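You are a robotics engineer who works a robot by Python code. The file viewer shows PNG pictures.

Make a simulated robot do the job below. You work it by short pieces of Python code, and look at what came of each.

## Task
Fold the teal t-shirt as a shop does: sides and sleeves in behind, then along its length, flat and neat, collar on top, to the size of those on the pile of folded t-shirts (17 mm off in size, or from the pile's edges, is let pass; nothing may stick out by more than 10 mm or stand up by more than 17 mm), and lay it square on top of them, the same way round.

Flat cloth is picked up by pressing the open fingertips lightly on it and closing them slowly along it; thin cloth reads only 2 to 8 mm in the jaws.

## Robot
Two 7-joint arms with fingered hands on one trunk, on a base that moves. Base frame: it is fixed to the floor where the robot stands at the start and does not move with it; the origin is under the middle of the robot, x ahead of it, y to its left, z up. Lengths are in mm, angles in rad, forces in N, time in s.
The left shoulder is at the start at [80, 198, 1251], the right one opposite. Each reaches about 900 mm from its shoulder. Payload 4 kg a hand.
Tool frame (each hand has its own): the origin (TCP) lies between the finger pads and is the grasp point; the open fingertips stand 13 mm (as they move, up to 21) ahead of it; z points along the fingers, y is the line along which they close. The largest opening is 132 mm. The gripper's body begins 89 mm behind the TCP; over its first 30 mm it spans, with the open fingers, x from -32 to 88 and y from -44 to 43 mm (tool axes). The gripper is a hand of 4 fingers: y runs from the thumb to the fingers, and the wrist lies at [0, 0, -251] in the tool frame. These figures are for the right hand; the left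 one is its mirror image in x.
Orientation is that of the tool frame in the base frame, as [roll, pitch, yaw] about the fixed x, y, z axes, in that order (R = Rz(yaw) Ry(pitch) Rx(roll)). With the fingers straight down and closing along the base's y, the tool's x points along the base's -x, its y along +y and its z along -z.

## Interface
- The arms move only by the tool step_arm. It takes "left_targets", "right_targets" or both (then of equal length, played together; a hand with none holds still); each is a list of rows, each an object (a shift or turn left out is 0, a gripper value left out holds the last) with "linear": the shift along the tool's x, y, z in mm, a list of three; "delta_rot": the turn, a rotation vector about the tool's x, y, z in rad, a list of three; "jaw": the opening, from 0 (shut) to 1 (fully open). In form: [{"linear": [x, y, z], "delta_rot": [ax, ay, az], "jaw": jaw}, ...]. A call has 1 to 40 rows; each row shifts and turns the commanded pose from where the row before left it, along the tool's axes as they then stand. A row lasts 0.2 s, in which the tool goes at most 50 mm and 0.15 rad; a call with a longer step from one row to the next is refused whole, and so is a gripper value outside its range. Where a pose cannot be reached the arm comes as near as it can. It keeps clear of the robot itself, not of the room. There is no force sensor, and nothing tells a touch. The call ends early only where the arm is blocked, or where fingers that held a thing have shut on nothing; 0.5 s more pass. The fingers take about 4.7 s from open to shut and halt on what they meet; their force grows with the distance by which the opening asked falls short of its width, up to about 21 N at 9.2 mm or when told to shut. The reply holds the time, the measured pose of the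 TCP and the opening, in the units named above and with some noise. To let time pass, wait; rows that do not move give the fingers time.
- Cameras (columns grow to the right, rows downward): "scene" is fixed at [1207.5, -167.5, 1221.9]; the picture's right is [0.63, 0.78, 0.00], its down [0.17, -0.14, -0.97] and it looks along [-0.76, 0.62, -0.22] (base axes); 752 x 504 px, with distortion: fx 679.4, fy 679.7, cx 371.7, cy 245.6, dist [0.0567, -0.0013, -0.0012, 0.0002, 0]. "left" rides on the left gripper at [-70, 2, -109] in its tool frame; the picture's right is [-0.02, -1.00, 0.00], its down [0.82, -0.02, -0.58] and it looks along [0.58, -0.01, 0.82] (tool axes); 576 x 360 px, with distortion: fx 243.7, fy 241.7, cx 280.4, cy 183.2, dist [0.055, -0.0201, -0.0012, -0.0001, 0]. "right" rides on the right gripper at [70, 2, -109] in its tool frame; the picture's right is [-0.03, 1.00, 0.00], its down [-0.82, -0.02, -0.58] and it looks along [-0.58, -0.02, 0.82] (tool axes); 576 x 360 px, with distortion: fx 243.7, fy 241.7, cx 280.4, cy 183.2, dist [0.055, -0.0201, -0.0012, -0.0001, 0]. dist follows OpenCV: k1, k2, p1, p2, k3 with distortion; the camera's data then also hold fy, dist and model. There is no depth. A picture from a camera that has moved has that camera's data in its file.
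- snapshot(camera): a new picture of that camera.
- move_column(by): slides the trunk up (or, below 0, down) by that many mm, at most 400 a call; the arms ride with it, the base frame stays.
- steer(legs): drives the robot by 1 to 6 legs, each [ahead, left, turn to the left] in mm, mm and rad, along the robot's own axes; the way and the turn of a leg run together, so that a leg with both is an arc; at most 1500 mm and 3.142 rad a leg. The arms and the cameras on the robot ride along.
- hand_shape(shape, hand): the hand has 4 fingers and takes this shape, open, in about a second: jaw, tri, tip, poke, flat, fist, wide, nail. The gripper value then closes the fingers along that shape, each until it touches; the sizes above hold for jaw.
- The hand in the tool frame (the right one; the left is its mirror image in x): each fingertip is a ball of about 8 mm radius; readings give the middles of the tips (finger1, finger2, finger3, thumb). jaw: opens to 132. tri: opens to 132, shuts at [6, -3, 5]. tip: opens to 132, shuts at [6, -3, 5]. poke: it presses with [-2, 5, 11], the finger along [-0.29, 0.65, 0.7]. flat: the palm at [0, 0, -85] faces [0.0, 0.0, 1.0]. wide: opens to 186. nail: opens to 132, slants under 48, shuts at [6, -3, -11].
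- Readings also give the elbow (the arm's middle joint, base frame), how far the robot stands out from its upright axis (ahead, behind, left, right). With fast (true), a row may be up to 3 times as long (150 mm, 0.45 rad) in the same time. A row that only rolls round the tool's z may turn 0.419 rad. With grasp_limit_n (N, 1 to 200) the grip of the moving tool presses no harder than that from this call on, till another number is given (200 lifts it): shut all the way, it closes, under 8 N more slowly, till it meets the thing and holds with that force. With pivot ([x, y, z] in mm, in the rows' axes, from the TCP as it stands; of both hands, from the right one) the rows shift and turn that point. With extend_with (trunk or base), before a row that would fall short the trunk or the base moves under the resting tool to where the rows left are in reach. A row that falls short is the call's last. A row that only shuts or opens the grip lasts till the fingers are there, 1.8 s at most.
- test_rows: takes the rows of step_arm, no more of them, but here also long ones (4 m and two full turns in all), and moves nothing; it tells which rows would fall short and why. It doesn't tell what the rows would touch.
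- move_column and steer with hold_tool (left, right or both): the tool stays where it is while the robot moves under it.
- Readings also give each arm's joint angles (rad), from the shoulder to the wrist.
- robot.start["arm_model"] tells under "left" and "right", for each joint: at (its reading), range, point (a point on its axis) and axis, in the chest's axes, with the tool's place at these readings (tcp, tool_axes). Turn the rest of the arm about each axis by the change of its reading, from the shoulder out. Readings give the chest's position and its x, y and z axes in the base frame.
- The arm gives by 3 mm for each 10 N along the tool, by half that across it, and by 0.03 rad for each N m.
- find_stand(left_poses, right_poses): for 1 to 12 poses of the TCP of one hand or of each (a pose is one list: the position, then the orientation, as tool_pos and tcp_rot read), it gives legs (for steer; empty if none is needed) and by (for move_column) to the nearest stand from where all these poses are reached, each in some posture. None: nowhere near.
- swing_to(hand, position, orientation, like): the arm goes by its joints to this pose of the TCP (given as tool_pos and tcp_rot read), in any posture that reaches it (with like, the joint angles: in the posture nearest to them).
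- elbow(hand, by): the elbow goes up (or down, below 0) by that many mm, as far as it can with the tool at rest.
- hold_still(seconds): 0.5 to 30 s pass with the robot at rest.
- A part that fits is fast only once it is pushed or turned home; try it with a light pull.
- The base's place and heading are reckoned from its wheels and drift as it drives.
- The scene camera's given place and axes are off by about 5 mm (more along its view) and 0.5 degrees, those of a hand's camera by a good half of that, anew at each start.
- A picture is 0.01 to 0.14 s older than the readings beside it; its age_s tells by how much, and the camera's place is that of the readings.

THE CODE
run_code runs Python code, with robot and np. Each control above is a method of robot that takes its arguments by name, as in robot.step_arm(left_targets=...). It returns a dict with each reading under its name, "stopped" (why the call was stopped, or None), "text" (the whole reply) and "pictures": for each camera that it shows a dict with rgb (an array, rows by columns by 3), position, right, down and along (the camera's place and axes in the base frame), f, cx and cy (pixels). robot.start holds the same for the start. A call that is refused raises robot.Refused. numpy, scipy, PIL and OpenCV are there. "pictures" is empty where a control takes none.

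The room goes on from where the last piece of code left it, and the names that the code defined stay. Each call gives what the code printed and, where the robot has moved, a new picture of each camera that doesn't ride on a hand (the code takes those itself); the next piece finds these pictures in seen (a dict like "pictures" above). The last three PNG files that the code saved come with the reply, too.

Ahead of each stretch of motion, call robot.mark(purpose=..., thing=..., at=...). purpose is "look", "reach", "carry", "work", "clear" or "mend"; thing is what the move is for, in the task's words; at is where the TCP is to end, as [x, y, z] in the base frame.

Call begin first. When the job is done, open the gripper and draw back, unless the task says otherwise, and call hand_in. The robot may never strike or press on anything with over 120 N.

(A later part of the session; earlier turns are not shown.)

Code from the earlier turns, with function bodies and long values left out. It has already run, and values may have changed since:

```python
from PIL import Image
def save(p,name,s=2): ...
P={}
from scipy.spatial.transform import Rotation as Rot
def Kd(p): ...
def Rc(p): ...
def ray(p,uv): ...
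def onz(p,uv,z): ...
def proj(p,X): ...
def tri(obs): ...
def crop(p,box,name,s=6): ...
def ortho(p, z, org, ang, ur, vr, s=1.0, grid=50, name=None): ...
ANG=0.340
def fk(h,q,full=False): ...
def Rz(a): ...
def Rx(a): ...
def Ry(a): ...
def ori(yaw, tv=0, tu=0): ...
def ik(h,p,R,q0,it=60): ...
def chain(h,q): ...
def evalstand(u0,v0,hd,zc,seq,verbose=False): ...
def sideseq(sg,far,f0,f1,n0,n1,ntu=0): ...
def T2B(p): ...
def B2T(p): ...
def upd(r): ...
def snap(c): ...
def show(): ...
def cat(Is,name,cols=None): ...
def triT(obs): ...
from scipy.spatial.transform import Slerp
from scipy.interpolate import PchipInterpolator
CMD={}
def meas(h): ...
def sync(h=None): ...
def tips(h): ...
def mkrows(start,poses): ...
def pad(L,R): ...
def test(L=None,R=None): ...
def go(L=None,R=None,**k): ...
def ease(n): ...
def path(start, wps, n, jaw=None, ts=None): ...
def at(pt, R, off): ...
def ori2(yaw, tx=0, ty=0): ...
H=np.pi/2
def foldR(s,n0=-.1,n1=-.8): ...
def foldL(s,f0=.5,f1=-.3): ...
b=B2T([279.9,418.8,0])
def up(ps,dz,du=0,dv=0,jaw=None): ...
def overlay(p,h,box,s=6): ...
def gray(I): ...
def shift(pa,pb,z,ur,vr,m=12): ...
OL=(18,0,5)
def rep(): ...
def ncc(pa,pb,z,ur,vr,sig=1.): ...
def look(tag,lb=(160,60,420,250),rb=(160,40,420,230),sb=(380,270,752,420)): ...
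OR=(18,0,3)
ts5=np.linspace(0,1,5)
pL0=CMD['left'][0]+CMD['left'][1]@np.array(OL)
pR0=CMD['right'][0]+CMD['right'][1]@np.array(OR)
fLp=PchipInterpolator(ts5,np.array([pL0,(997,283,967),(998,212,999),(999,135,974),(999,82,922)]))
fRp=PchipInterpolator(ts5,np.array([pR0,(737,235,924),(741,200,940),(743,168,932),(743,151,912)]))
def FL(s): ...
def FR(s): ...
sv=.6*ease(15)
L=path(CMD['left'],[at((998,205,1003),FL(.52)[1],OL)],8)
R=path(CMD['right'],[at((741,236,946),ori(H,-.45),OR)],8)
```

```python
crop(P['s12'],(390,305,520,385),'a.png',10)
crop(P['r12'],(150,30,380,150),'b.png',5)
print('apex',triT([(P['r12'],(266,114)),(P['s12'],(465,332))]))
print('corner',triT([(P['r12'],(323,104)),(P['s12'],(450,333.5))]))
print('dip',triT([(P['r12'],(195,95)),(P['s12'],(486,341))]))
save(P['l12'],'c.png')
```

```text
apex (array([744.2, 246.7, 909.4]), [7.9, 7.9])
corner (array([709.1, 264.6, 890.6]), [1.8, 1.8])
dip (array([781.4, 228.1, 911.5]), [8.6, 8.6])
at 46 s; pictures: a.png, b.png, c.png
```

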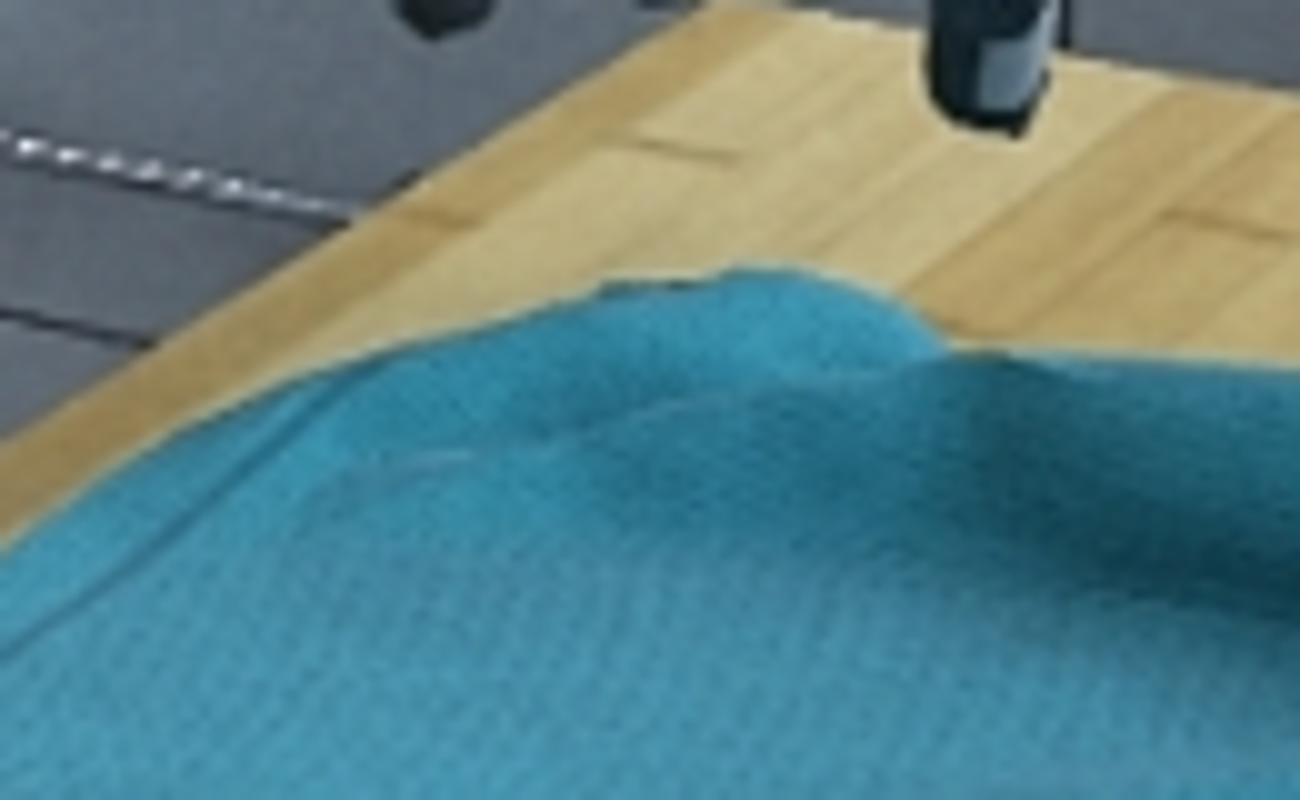

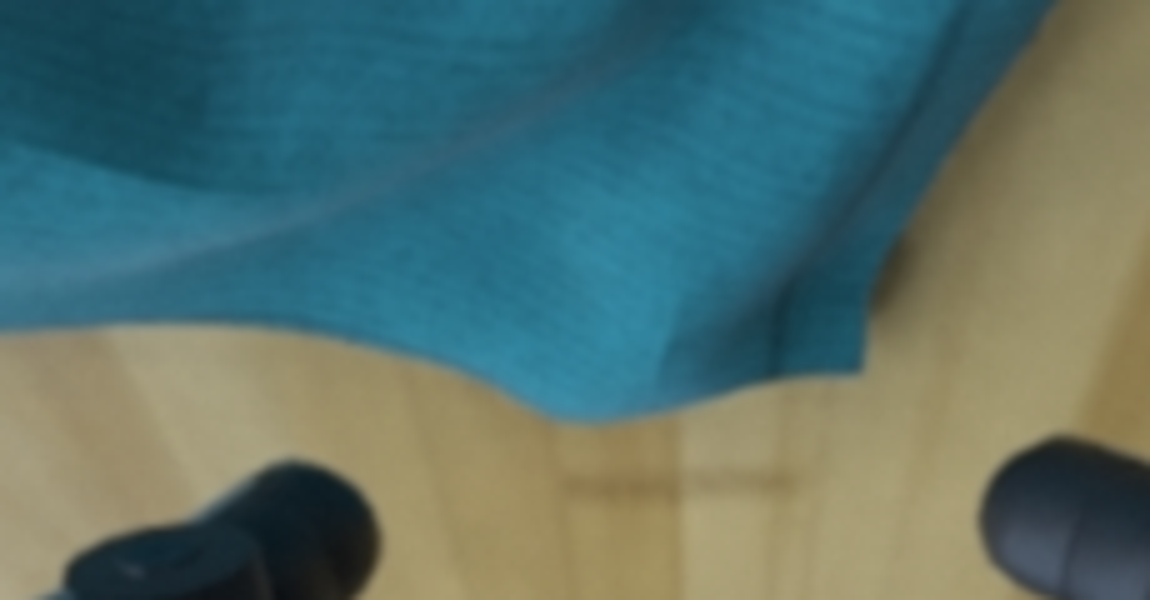

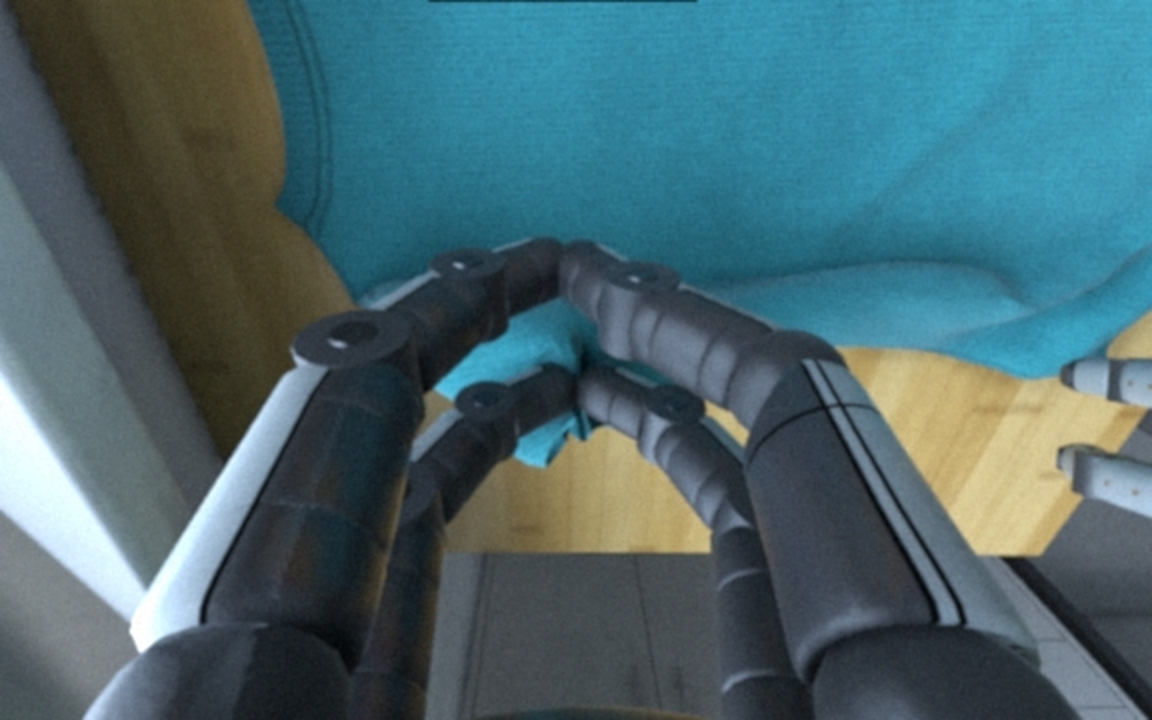

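```python
robot.mark(purpose='mend',thing='teal t-shirt, side edge at the hem',at=list(T2B([742,270,905])))
RE=ori(0,.35)
def OUT(w):return(0,w/2+8,5)
L=path(CMD['left'],[at((998,270,992),ori2(-H+.15,ty=-.6),OL)],16)
R=path(CMD['right'],[at((742,298,915),RE,OUT(46))],16,jaw=46)
t_=test(L+[L[-1]]*2,R+[at((742,290,889),RE,OUT(46)),at((742,245,889),RE,OUT(46))])
seq=[{'left':L[-1][:2],'right':R[-1][:2]}]
print(evalstand(b[0],b[1],-.355,1324,seq,True))
```

```text
right hand would fall short: row 17 (row 17: the arm would meet the other arm; short by 26.0 mm and 0.0 rad; no clear posture reaches the last pose from here; it does with the base 71.0 mm ahead and 71.0 to the left; it does with the tool turned by [0.244, 0.087, 0.0] rad about the base axes; with extend_with the robot looks for a place from which the rows are in reach)
left fingertips at the last pose, as now bent (base frame): [[871.0, 563.0, 1011.0], [854.0, 589.0, 992.0], [841.0, 582.0, 992.0], [862.0, 559.0, 1012.0]]
right fingertips at the last pose, as now bent (base frame): [[598.0, 479.0, 887.0], [632.0, 491.0, 887.0], [656.0, 423.0, 913.0], [622.0, 410.0, 914.0]]
left [ 0.22 -0.1   1.19  0.94  1.4  -2.25  1.3 ] 0.0
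right [-1.03 -0.26  1.43  0.64  1.68  2.71  0.98] 0.0
(np.float64(0.0001945982720371945), np.float64(-0.29573423874062144))
at 47 s; pictures: scene
```

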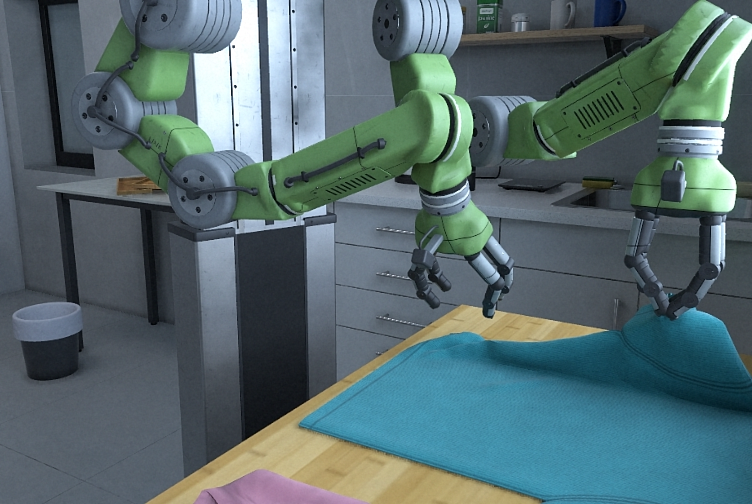

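```python
for tl,vl,tr in[(.8,270,.35),(.8,270,.28),(.6,270,.25),(.7,250,.25),(.7,230,.25),(.7,210,.2)]:
    RE=ori(0,tr)
    L=path(CMD['left'],[at((998,vl,992),ori2(-H+.1,ty=-tl),OL)],16)
    R=path(CMD['right'],[at((742,292,915),RE,OUT(46))],16,jaw=46)
    t_=robot.test_rows(**pad(L+[L[-1]]*2,R+[at((742,286,889),RE,OUT(46)),at((742,245,889),RE,OUT(46))]))
    print(tl,vl,tr,t_['text'][:150].split('\n')[0])
```

```text
0.8 270 0.35 every row is in reach
0.8 270 0.28 every row is in reach
0.6 270 0.25 every row is in reach
0.7 250 0.25 every row is in reach
0.7 230 0.25 every row is in reach
0.7 210 0.2 every row is in reach
at 51 s; pictures: scene
```

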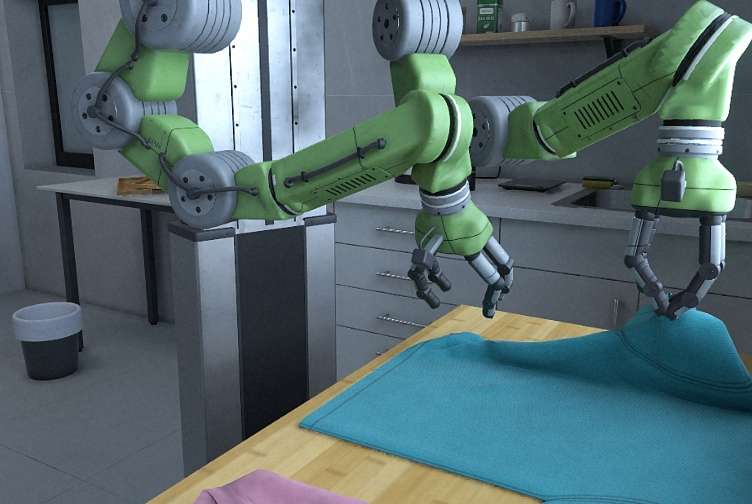

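```python
RE=ori(0,.3)
L=path(CMD['left'],[at((998,255,1000),ori2(-H+.1,ty=-.75),OL)],16)
R=path(CMD['right'],[at((742,290,918),RE,OUT(46))],16,jaw=46)
r=go(L,R);rep()
look('13',lb=(0,0,576,360),rb=(0,0,576,360),sb=(280,220,752,504))
```

```text
left [ 998.9  245.6 1016.1] err [-0.1  0.4  0.2] rot err [ 0. -3.  1.] w 0.0
right [741.9 262.6 932.5] err [-0.1  0.7  0.6] rot err [-1. -4.  3.] w 45.9
left [[-17.8, 5.2, 6.4], [18.2, 4.4, 5.2], [17.9, -10.5, 5.2], [-18.7, -3.0, 5.6]] 
 [[1005.8  228.9 1023.6]
 [1002.3  255.8  999.9]
 [ 987.5  254.1 1000.1]
 [ 997.7  227.9 1024.7]]
right [[17.4, 30.1, 4.0], [-17.7, 31.7, 4.9], [-17.6, -30.8, 5.5], [17.7, -31.1, 5.1]] 
 [[724.5 290.1 919.7]
 [759.6 291.5 918.5]
 [759.6 231.6 936.4]
 [724.3 231.3 936.8]]
at 58 s; pictures: scene, a.png, b.png, c.png
```

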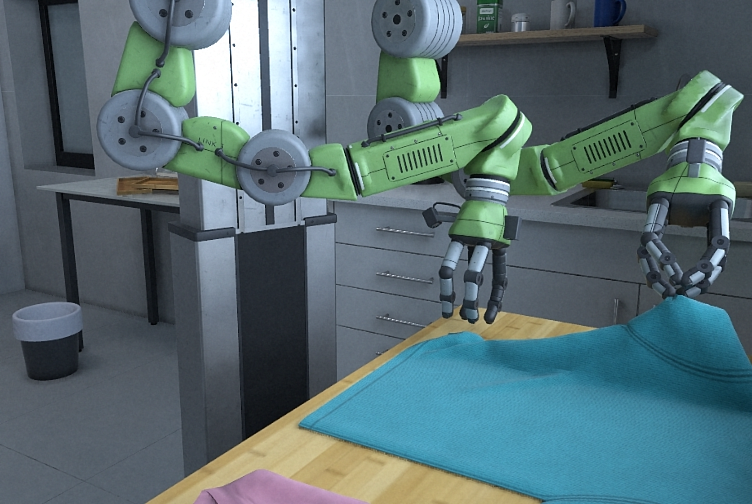

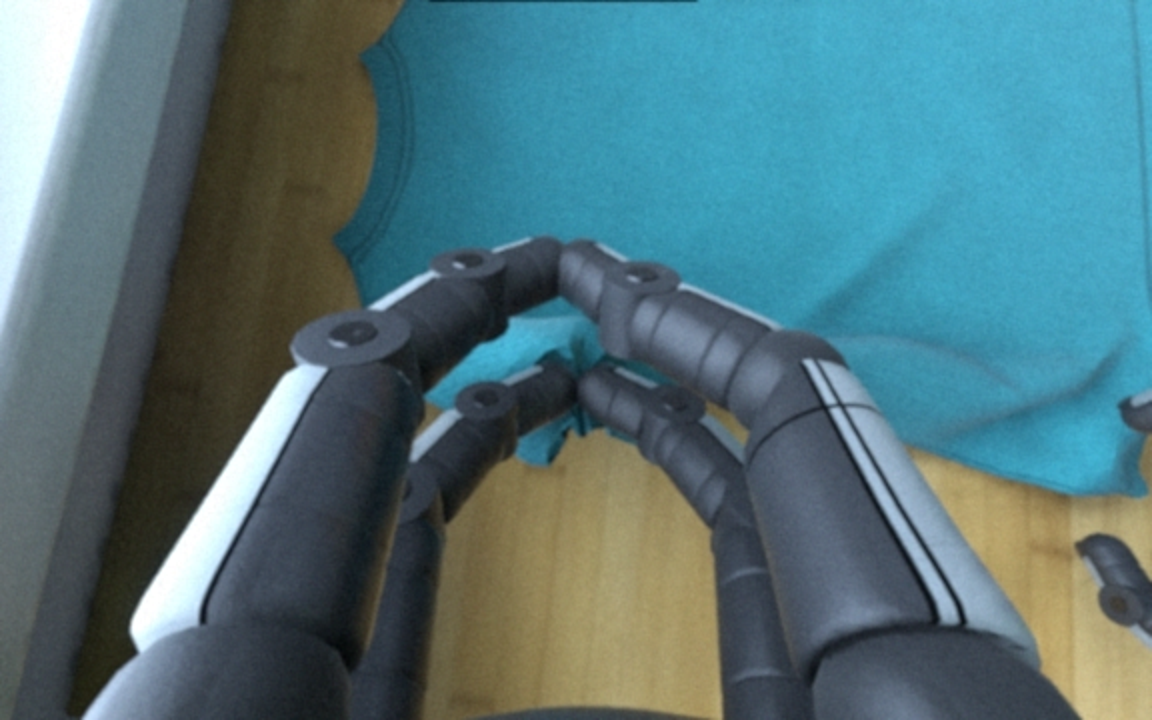

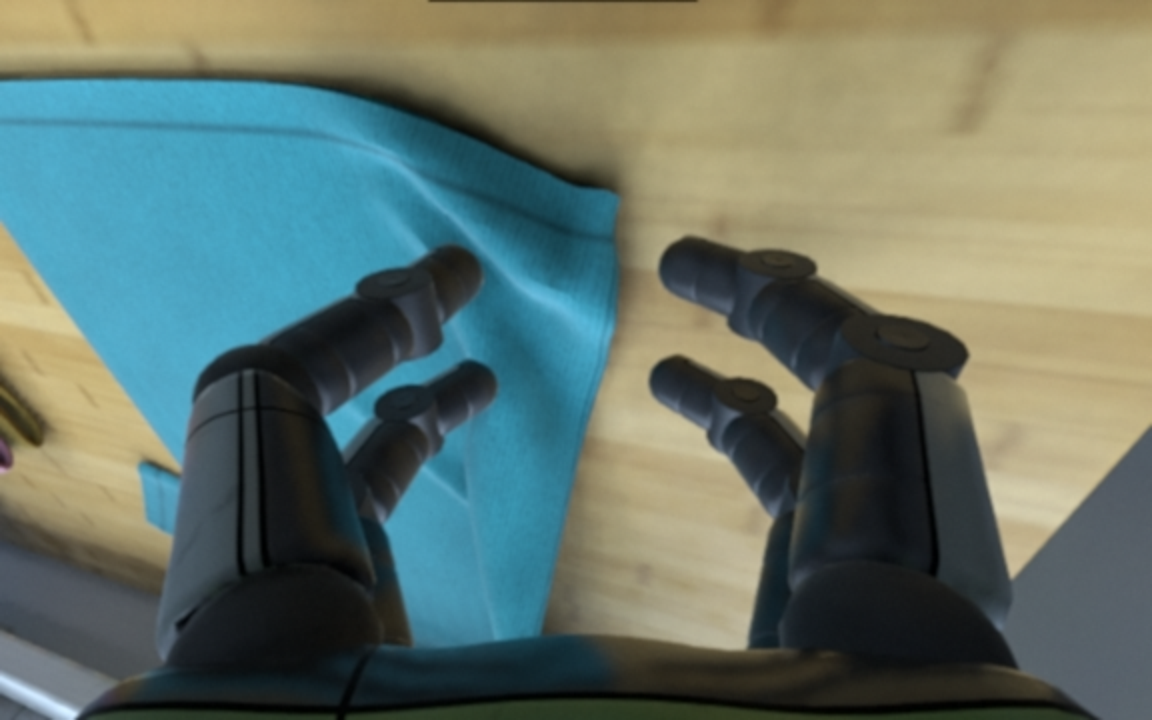

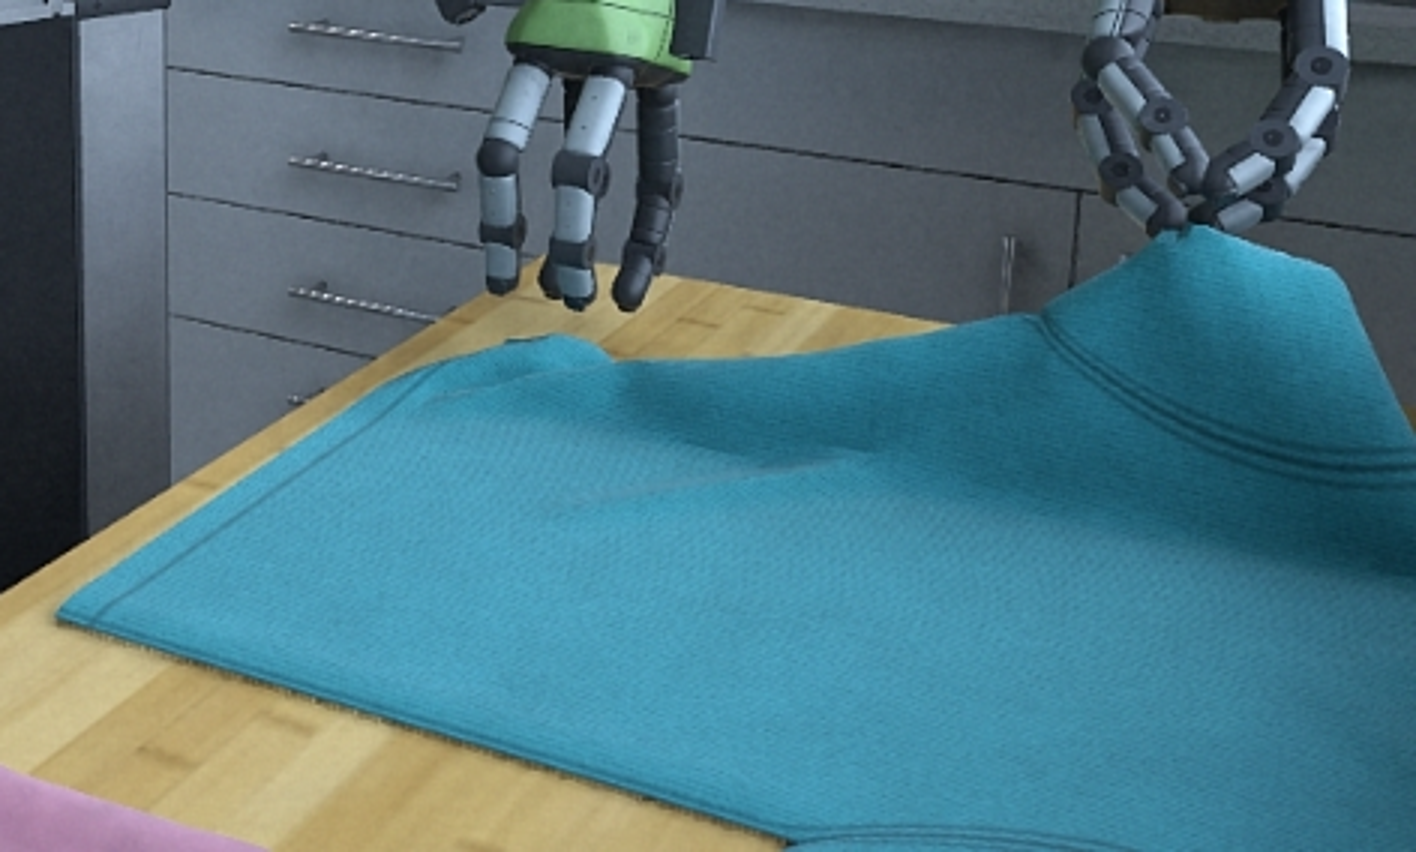

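```python
CORR={'right':(-2.7,1.0),'left':(-1.4,0.),'scene':(0,0)}
def fixp(p,c):
    if not p.get('fixed'):
        p['position']=np.array(p['position'],float)+CORR[c][0]*np.array(p['right'])+CORR[c][1]*np.array(p['down']);p['fixed']=True
    return p
for k,p in P.items():fixp(p,{'l':'left','r':'right','s':'scene'}[k[0]])
def snap(c):
    r=robot.snapshot(camera=c);upd(r);return fixp(dict(r['pictures'][c]),c)
def curve3d(pa,ua,pb,ub):
    ub=np.array(ub,float);f=PchipInterpolator(np.arange(len(ub)),ub);dense=f(np.linspace(0,len(ub)-1,80))
    for uv in ua:
        best=min((tri([(pa,uv),(pb,tuple(w))]) for w in dense),key=lambda x:x[1][0]);print(uv,B2T(best[0]),best[1])
crop(P['l13'],(440,190,576,290),'a.png',8);crop(P['r13'],(220,70,380,260),'b.png',5)
print('corner',triT([(P['r13'],(309,97)),(P['l13'],(573,246.5))]))
print('corner',triT([(P['r13'],(309,97)),(P['r12'],(323,104))]))
print('stitch',triT([(P['r13'],(307,120)),(P['r12'],(305,105))]))
curve3d(P['r12'],[(323,104),(305,105),(285,111),(266,114),(245,105),(220,98),(190,94),(150,96),(100,102),(50,106)],P['r13'],[(309,97),(307,120),(308,140),(306,165),(299,190),(290,220),(283,250),(276,285),(270,317)])
```

```text
corner (array([713.3, 265.1, 898.3]), [1.2, 1.2])
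corner (array([714.2, 265.1, 893.2]), [0.7, 0.7])
stitch (array([727.2, 264.6, 894.4]), [1.1, 1.1])
(323, 104) [714.2 265.1 893.2] [0.7, 0.7]
(305, 105) [726.1 264.8 893.5] [0.1, 0.1]
(285, 111) [740.4 266.7 897. ] [0.2, 0.2]
(266, 114) [753.8 266.8 899.3] [0.2, 0.2]
(245, 105) [768.5 264.3 892.7] [0.2, 0.2]
(220, 98) [785.4 260.4 889.5] [0.1, 0.1]
(190, 94) [804.6 256.4 889.6] [0.1, 0.1]
(150, 96) [828.2 252.3 895.8] [0.0, 0.0]
(100, 102) [855.4 249.  905.2] [0.7, 0.7]
(50, 106) [880.8 246.1 911.3] [0.7, 0.7]
at 58 s; pictures: a.png, b.png
```

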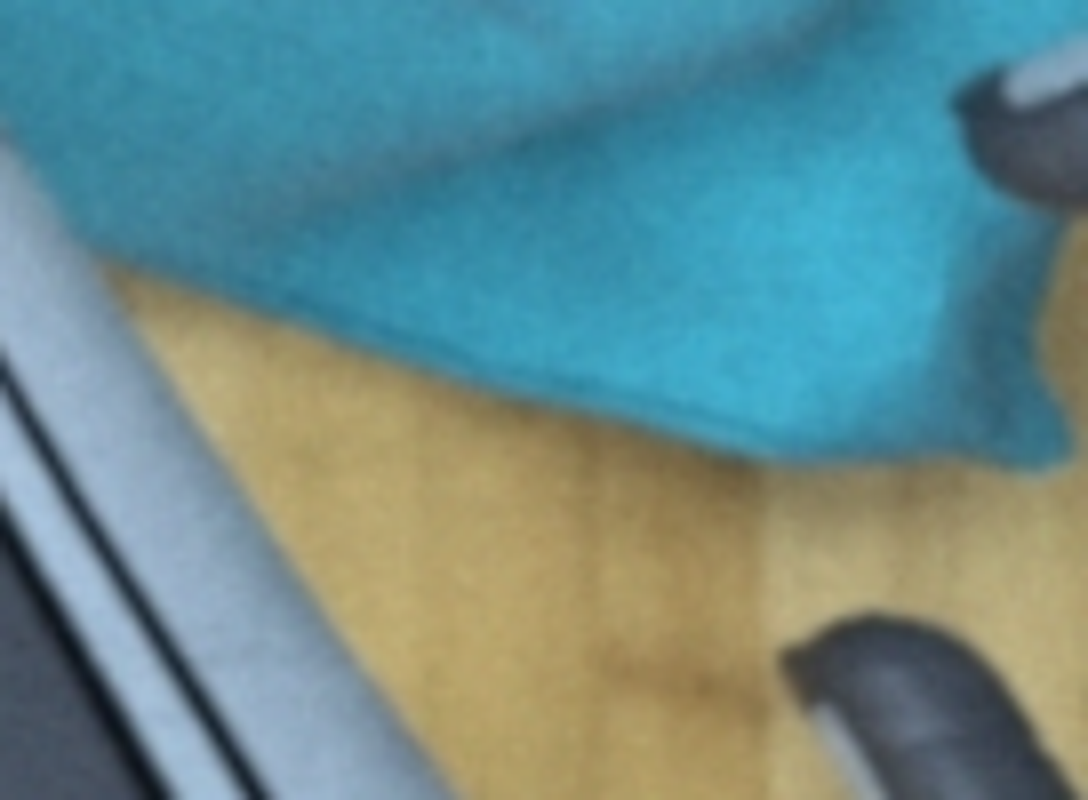

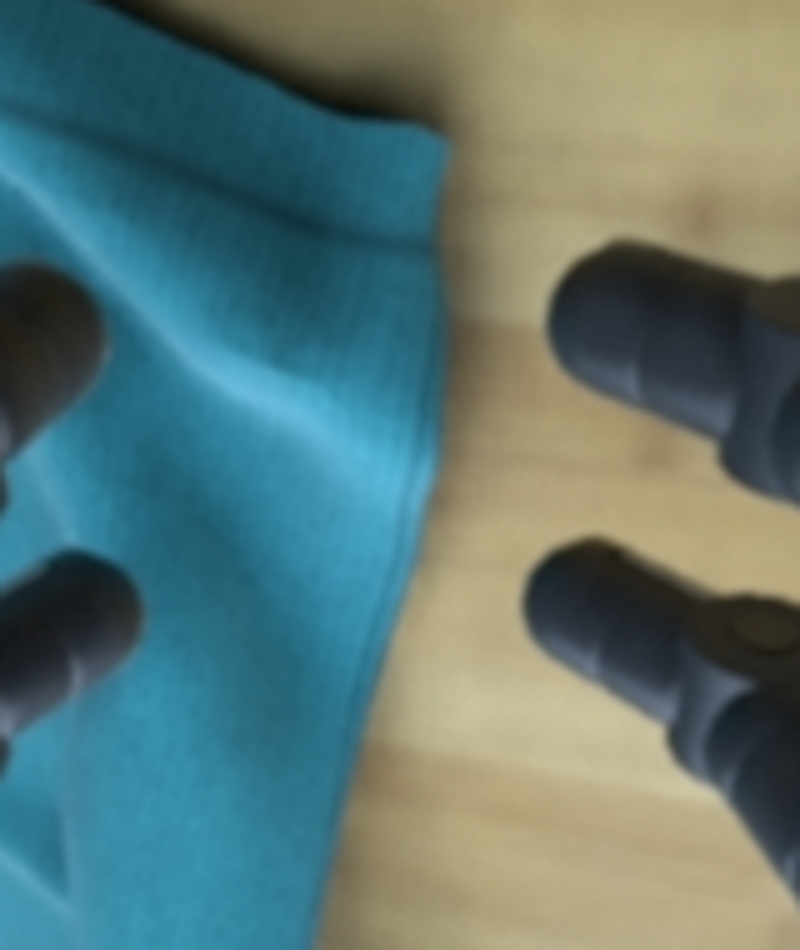

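```python
sync('right')
R=path(CMD['right'],[at((740,282,895),RE,OUT(46)),at((740,274,890),RE,OUT(46)),at((740,252,890),ori(0,.38),OUT(46))],10,ts=[0,.4,.6,1])
r=go(None,R);rep()
look('14',lb=(400,150,576,330),rb=(160,30,420,250),sb=(380,270,580,400))
```

```text
right [740.4 227.3 909.5] err [0.4 2.2 3.4] rot err [15. -0. -1.] w 45.5
left [[-17.8, 5.2, 6.4], [18.2, 4.4, 5.2], [17.9, -10.5, 5.2], [-18.7, -3.0, 5.6]] 
 [[1005.7  229.1 1023.5]
 [1002.2  256.1  999.9]
 [ 987.4  254.4 1000.1]
 [ 997.5  228.2 1024.7]]
right [[18.6, 30.6, 4.3], [-17.7, 31.7, 4.9], [-17.6, -30.8, 5.5], [17.7, -31.1, 5.1]] 
 [[721.8 254.4 894.6]
 [758.1 255.1 893.6]
 [757.9 196.5 915.3]
 [722.6 196.5 915.8]]
at 64 s; pictures: scene, a.png, b.png, c.png
```

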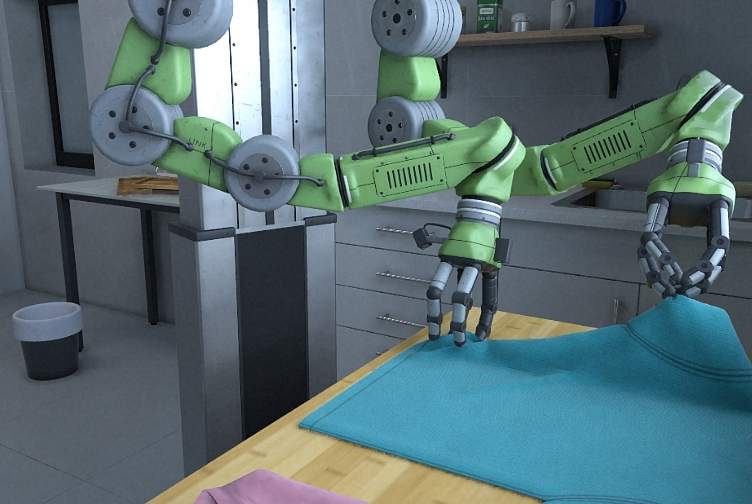

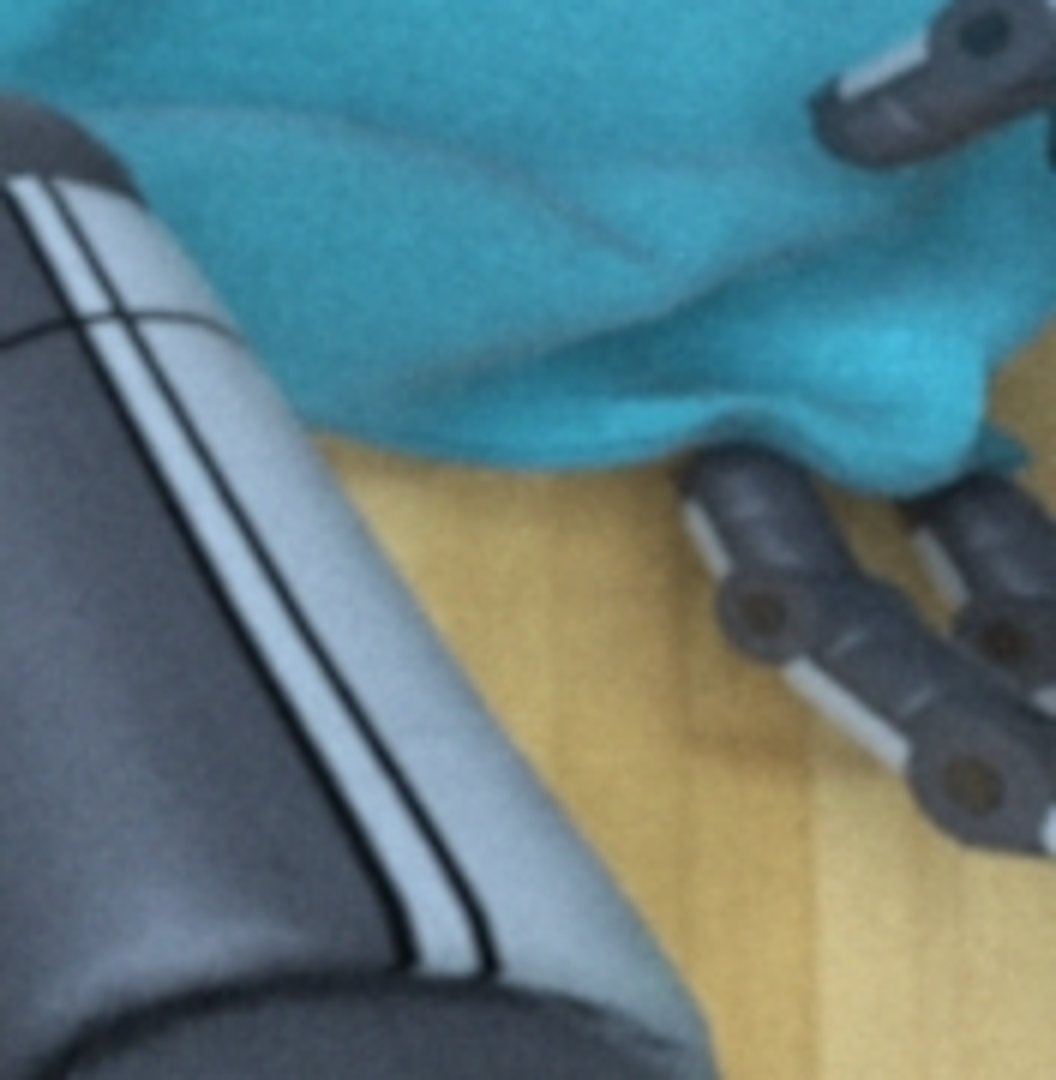

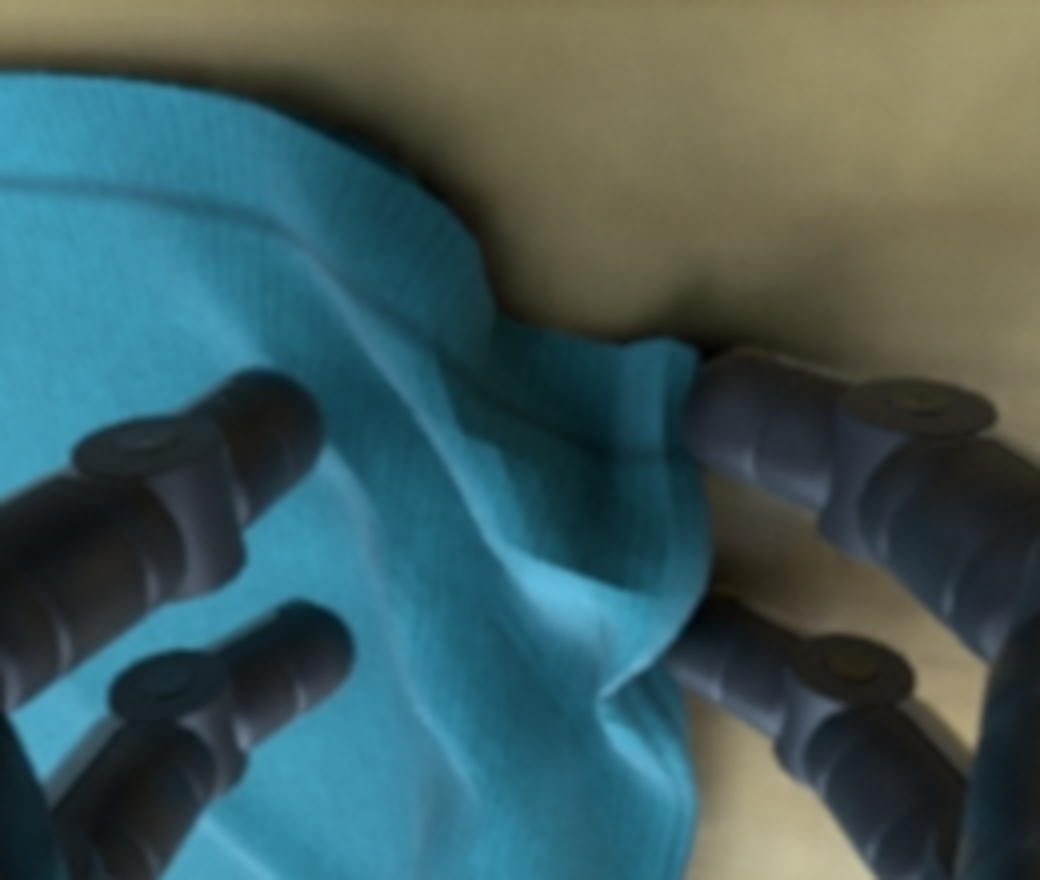

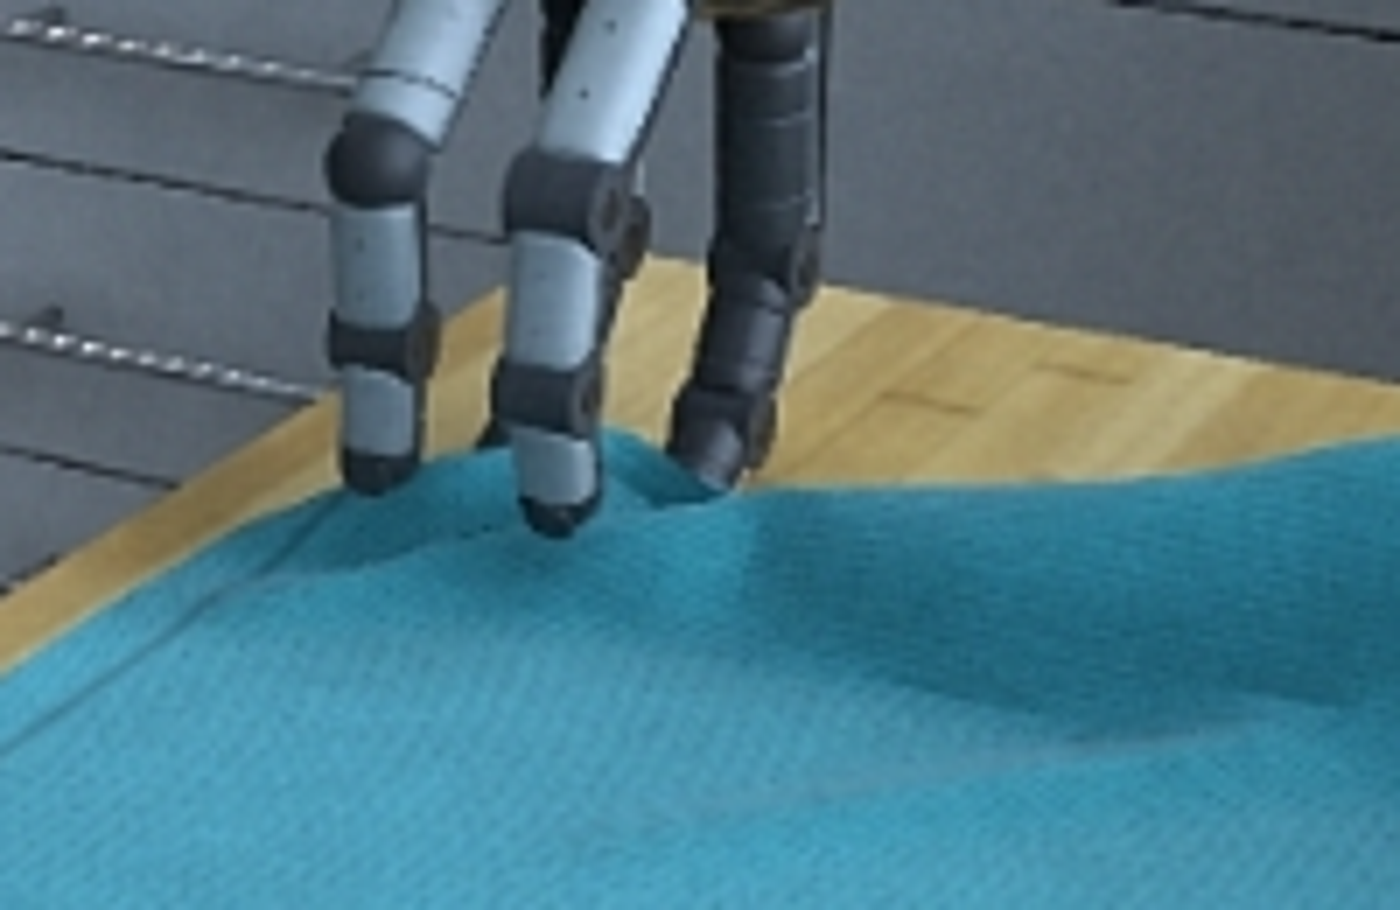

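```python
curve3d(P['l14'],[(570,227),(560,229),(555,231.5),(550,232.5),(543,231.5),(536,227),(530,221),(522,219),(512,225),(495,228.5),(470,226),(452,221)],P['r14'],[(334,118),(334,142),(338,158),(338,170),(335,180),(325,195),(310,204),(326,205),(333,225),(332,250),(325,280),(318,310)])
save(P['r14'],'a.png');save(P['l14'],'b.png')
```

```text
(570, 227) [744.1 247.9 923.7] [0.1, 0.1]
(560, 229) [724.1 248.6 898. ] [0.0, 0.0]
(555, 231.5) [731.8 251.7 900.5] [0.1, 0.1]
(550, 232.5) [756.6 254.7 919. ] [0.1, 0.1]
(543, 231.5) [759.4 254.3 915.9] [0.1, 0.1]
(536, 227) [758.6 250.4 909.1] [0.0, 0.0]
(530, 221) [761.4 245.  906.5] [0.1, 0.1]
(522, 219) [763.1 243.4 900.6] [0.1, 0.1]
(512, 225) [746.7 248.3 872.9] [0.0, 0.0]
(495, 228.5) [795.2 256.3 908.3] [0.0, 0.0]
(470, 226) [809.1 255.8 896.7] [0.4, 0.4]
(452, 221) [810.9 252.  874.5] [0.0, 0.0]
at 64 s; pictures: a.png, b.png
```

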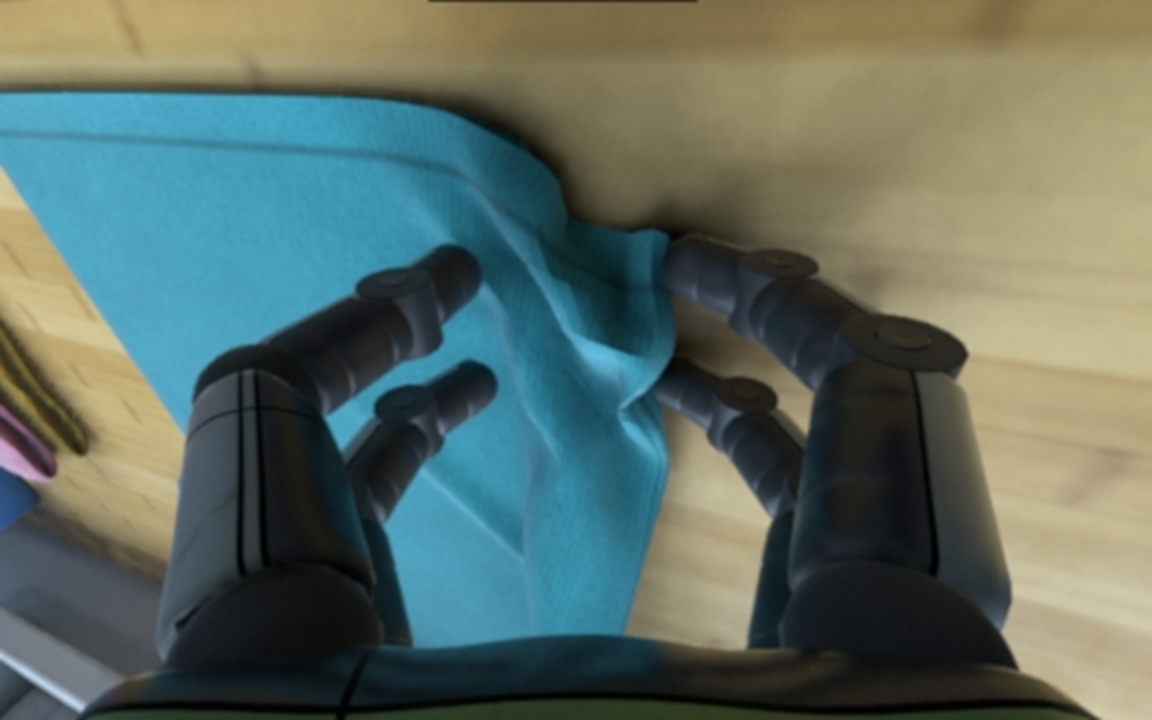

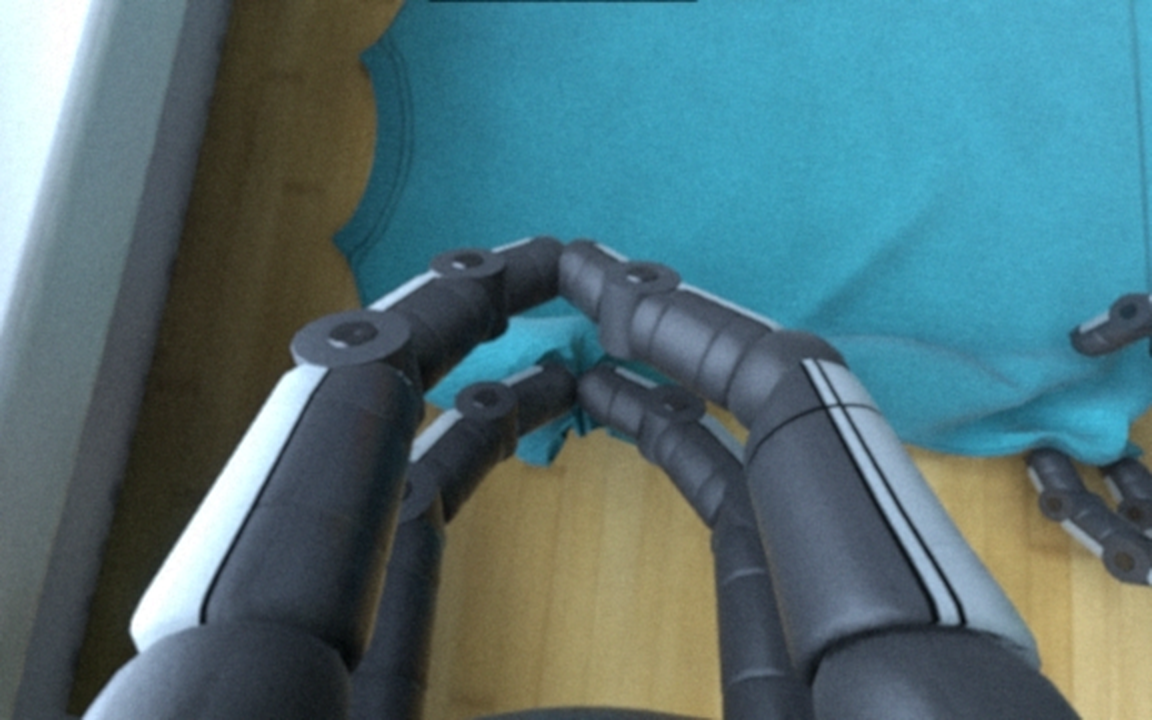

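```python
crop(P['s13'],(470,290,700,400),'a.png',6)
curve3d(P['s13'],[(520,339.5),(540,339),(560,337),(580,333),(600,328),(620,325)],P['r13'],[(299,190),(290,220),(283,250),(276,285),(270,317),(266,340)])
print('armpit',B2T(onz(P['s13'],(627,324.5),950)))
wps=[at((748,286,903),ori(0,.25),OUT(46)),at((820,290,905),ori(0,.15),OUT(46)),at((875,280,899),ori(0,.15),OUT(46)),at((872,240,897),ori(0,.33),OUT(46))]
R=path(CMD['right'],wps,16)
R+=path(wps[-1],[at((715,238,897),ori(0,.4),OUT(46))],12)
t_=test(None,R)
```

```text
(520, 339.5) [810.7 256.1 904.3] [0.1, 0.1]
(540, 339) [838.  252.4 911.7] [0.2, 0.2]
(560, 337) [863.2 250.1 919.7] [0.4, 0.4]
(580, 333) [888.  247.9 931. ] [0.2, 0.2]
(600, 328) [910.9 246.5 941.9] [0.2, 0.2]
(620, 325) [931.6 245.5 946.6] [3.9, 3.9]
armpit [939.7 252.8 950. ]
every row is in reach
right fingertips at the last pose, as now bent (base frame): [[577.0, 456.0, 897.0], [611.0, 468.0, 897.0], [630.0, 414.0, 922.0], [596.0, 402.0, 922.0]]
at 66 s; pictures: scene, a.png
```

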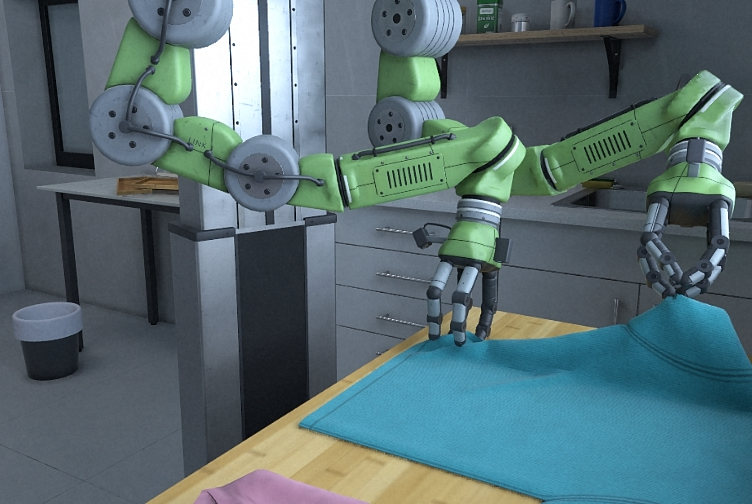

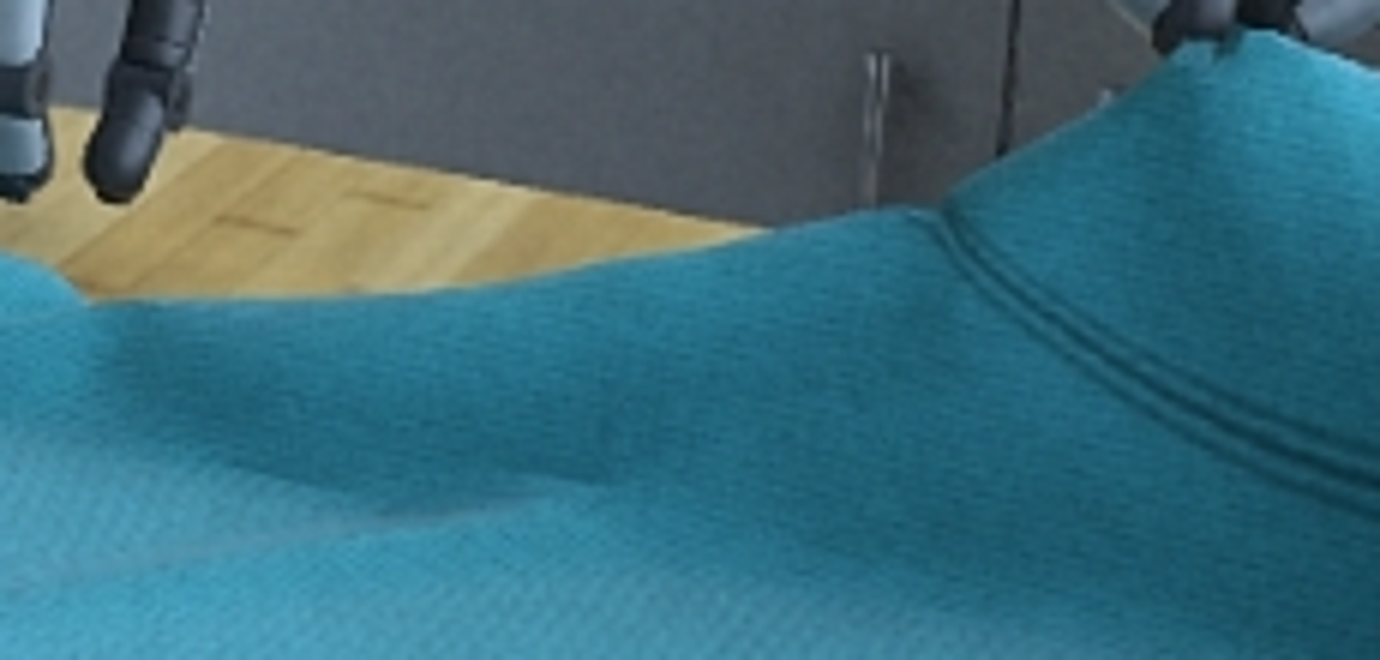

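```python
def pathk(keys,n,offf,ts=None,e=True):
    # keys: (point, R, opening); the tool point offf(opening) follows the points
    ts=np.linspace(0,1,len(keys)) if ts is None else np.array(ts,float)
    f=PchipInterpolator(ts,np.array([k[0] for k in keys],float));g=PchipInterpolator(ts,[k[2] for k in keys]);sl=Slerp(ts,Rot.from_matrix([k[1] for k in keys]))
    out=[]
    for s in(ease(n) if e else np.arange(1,n+1)/n):
        s=min(s,1.);w=float(g(s));out.append(at(f(s),sl(s).as_matrix(),offf(w))+(w,))
    return out
def cur(h,off):return CMD[h][0]+CMD[h][1]@np.array(off,float)
keys=[(cur('right',OUT(46)),CMD['right'][1],46),((750,284,905),ori(0,.3),60),((820,287,904),ori(0,.22),80),((868,276,898),ori(0,.2),92),((868,236,897),ori(0,.33),72)]
R=pathk(keys,20,OUT)
t_=robot.test_rows(**pad(None,R));print(t_['text'].split('\n')[0])
if 'every row' in t_['text']:
    r=go(None,R);rep()
    look('15',lb=(0,0,576,360),rb=(0,0,576,360),sb=(380,240,752,420))
```

```text
every row is in reach
right [868.3 195.6 915.5] err [ 0.3 -0.4 -0.5] rot err [ 0.  2. -5.] w 70.3
left [[-17.8, 5.2, 6.4], [18.2, 4.4, 5.2], [17.9, -10.5, 5.2], [-18.7, -3.0, 5.6]] 
 [[1006.1  228.9 1023.4]
 [1002.7  255.8  999.8]
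 [ 987.9  254.1 1000. ]
 [ 998.   227.9 1024.6]]
right [[18.3, 41.3, 5.8], [-17.4, 42.1, 5.5], [-17.7, -41.0, 4.6], [17.8, -43.9, 5.7]] 
 [[850.2 232.9 896.7]
 [885.9 233.6 896.6]
 [885.8 155.2 924.4]
 [850.3 152.3 924.4]]
at 75 s; pictures: scene, a.png, b.png, c.png
```

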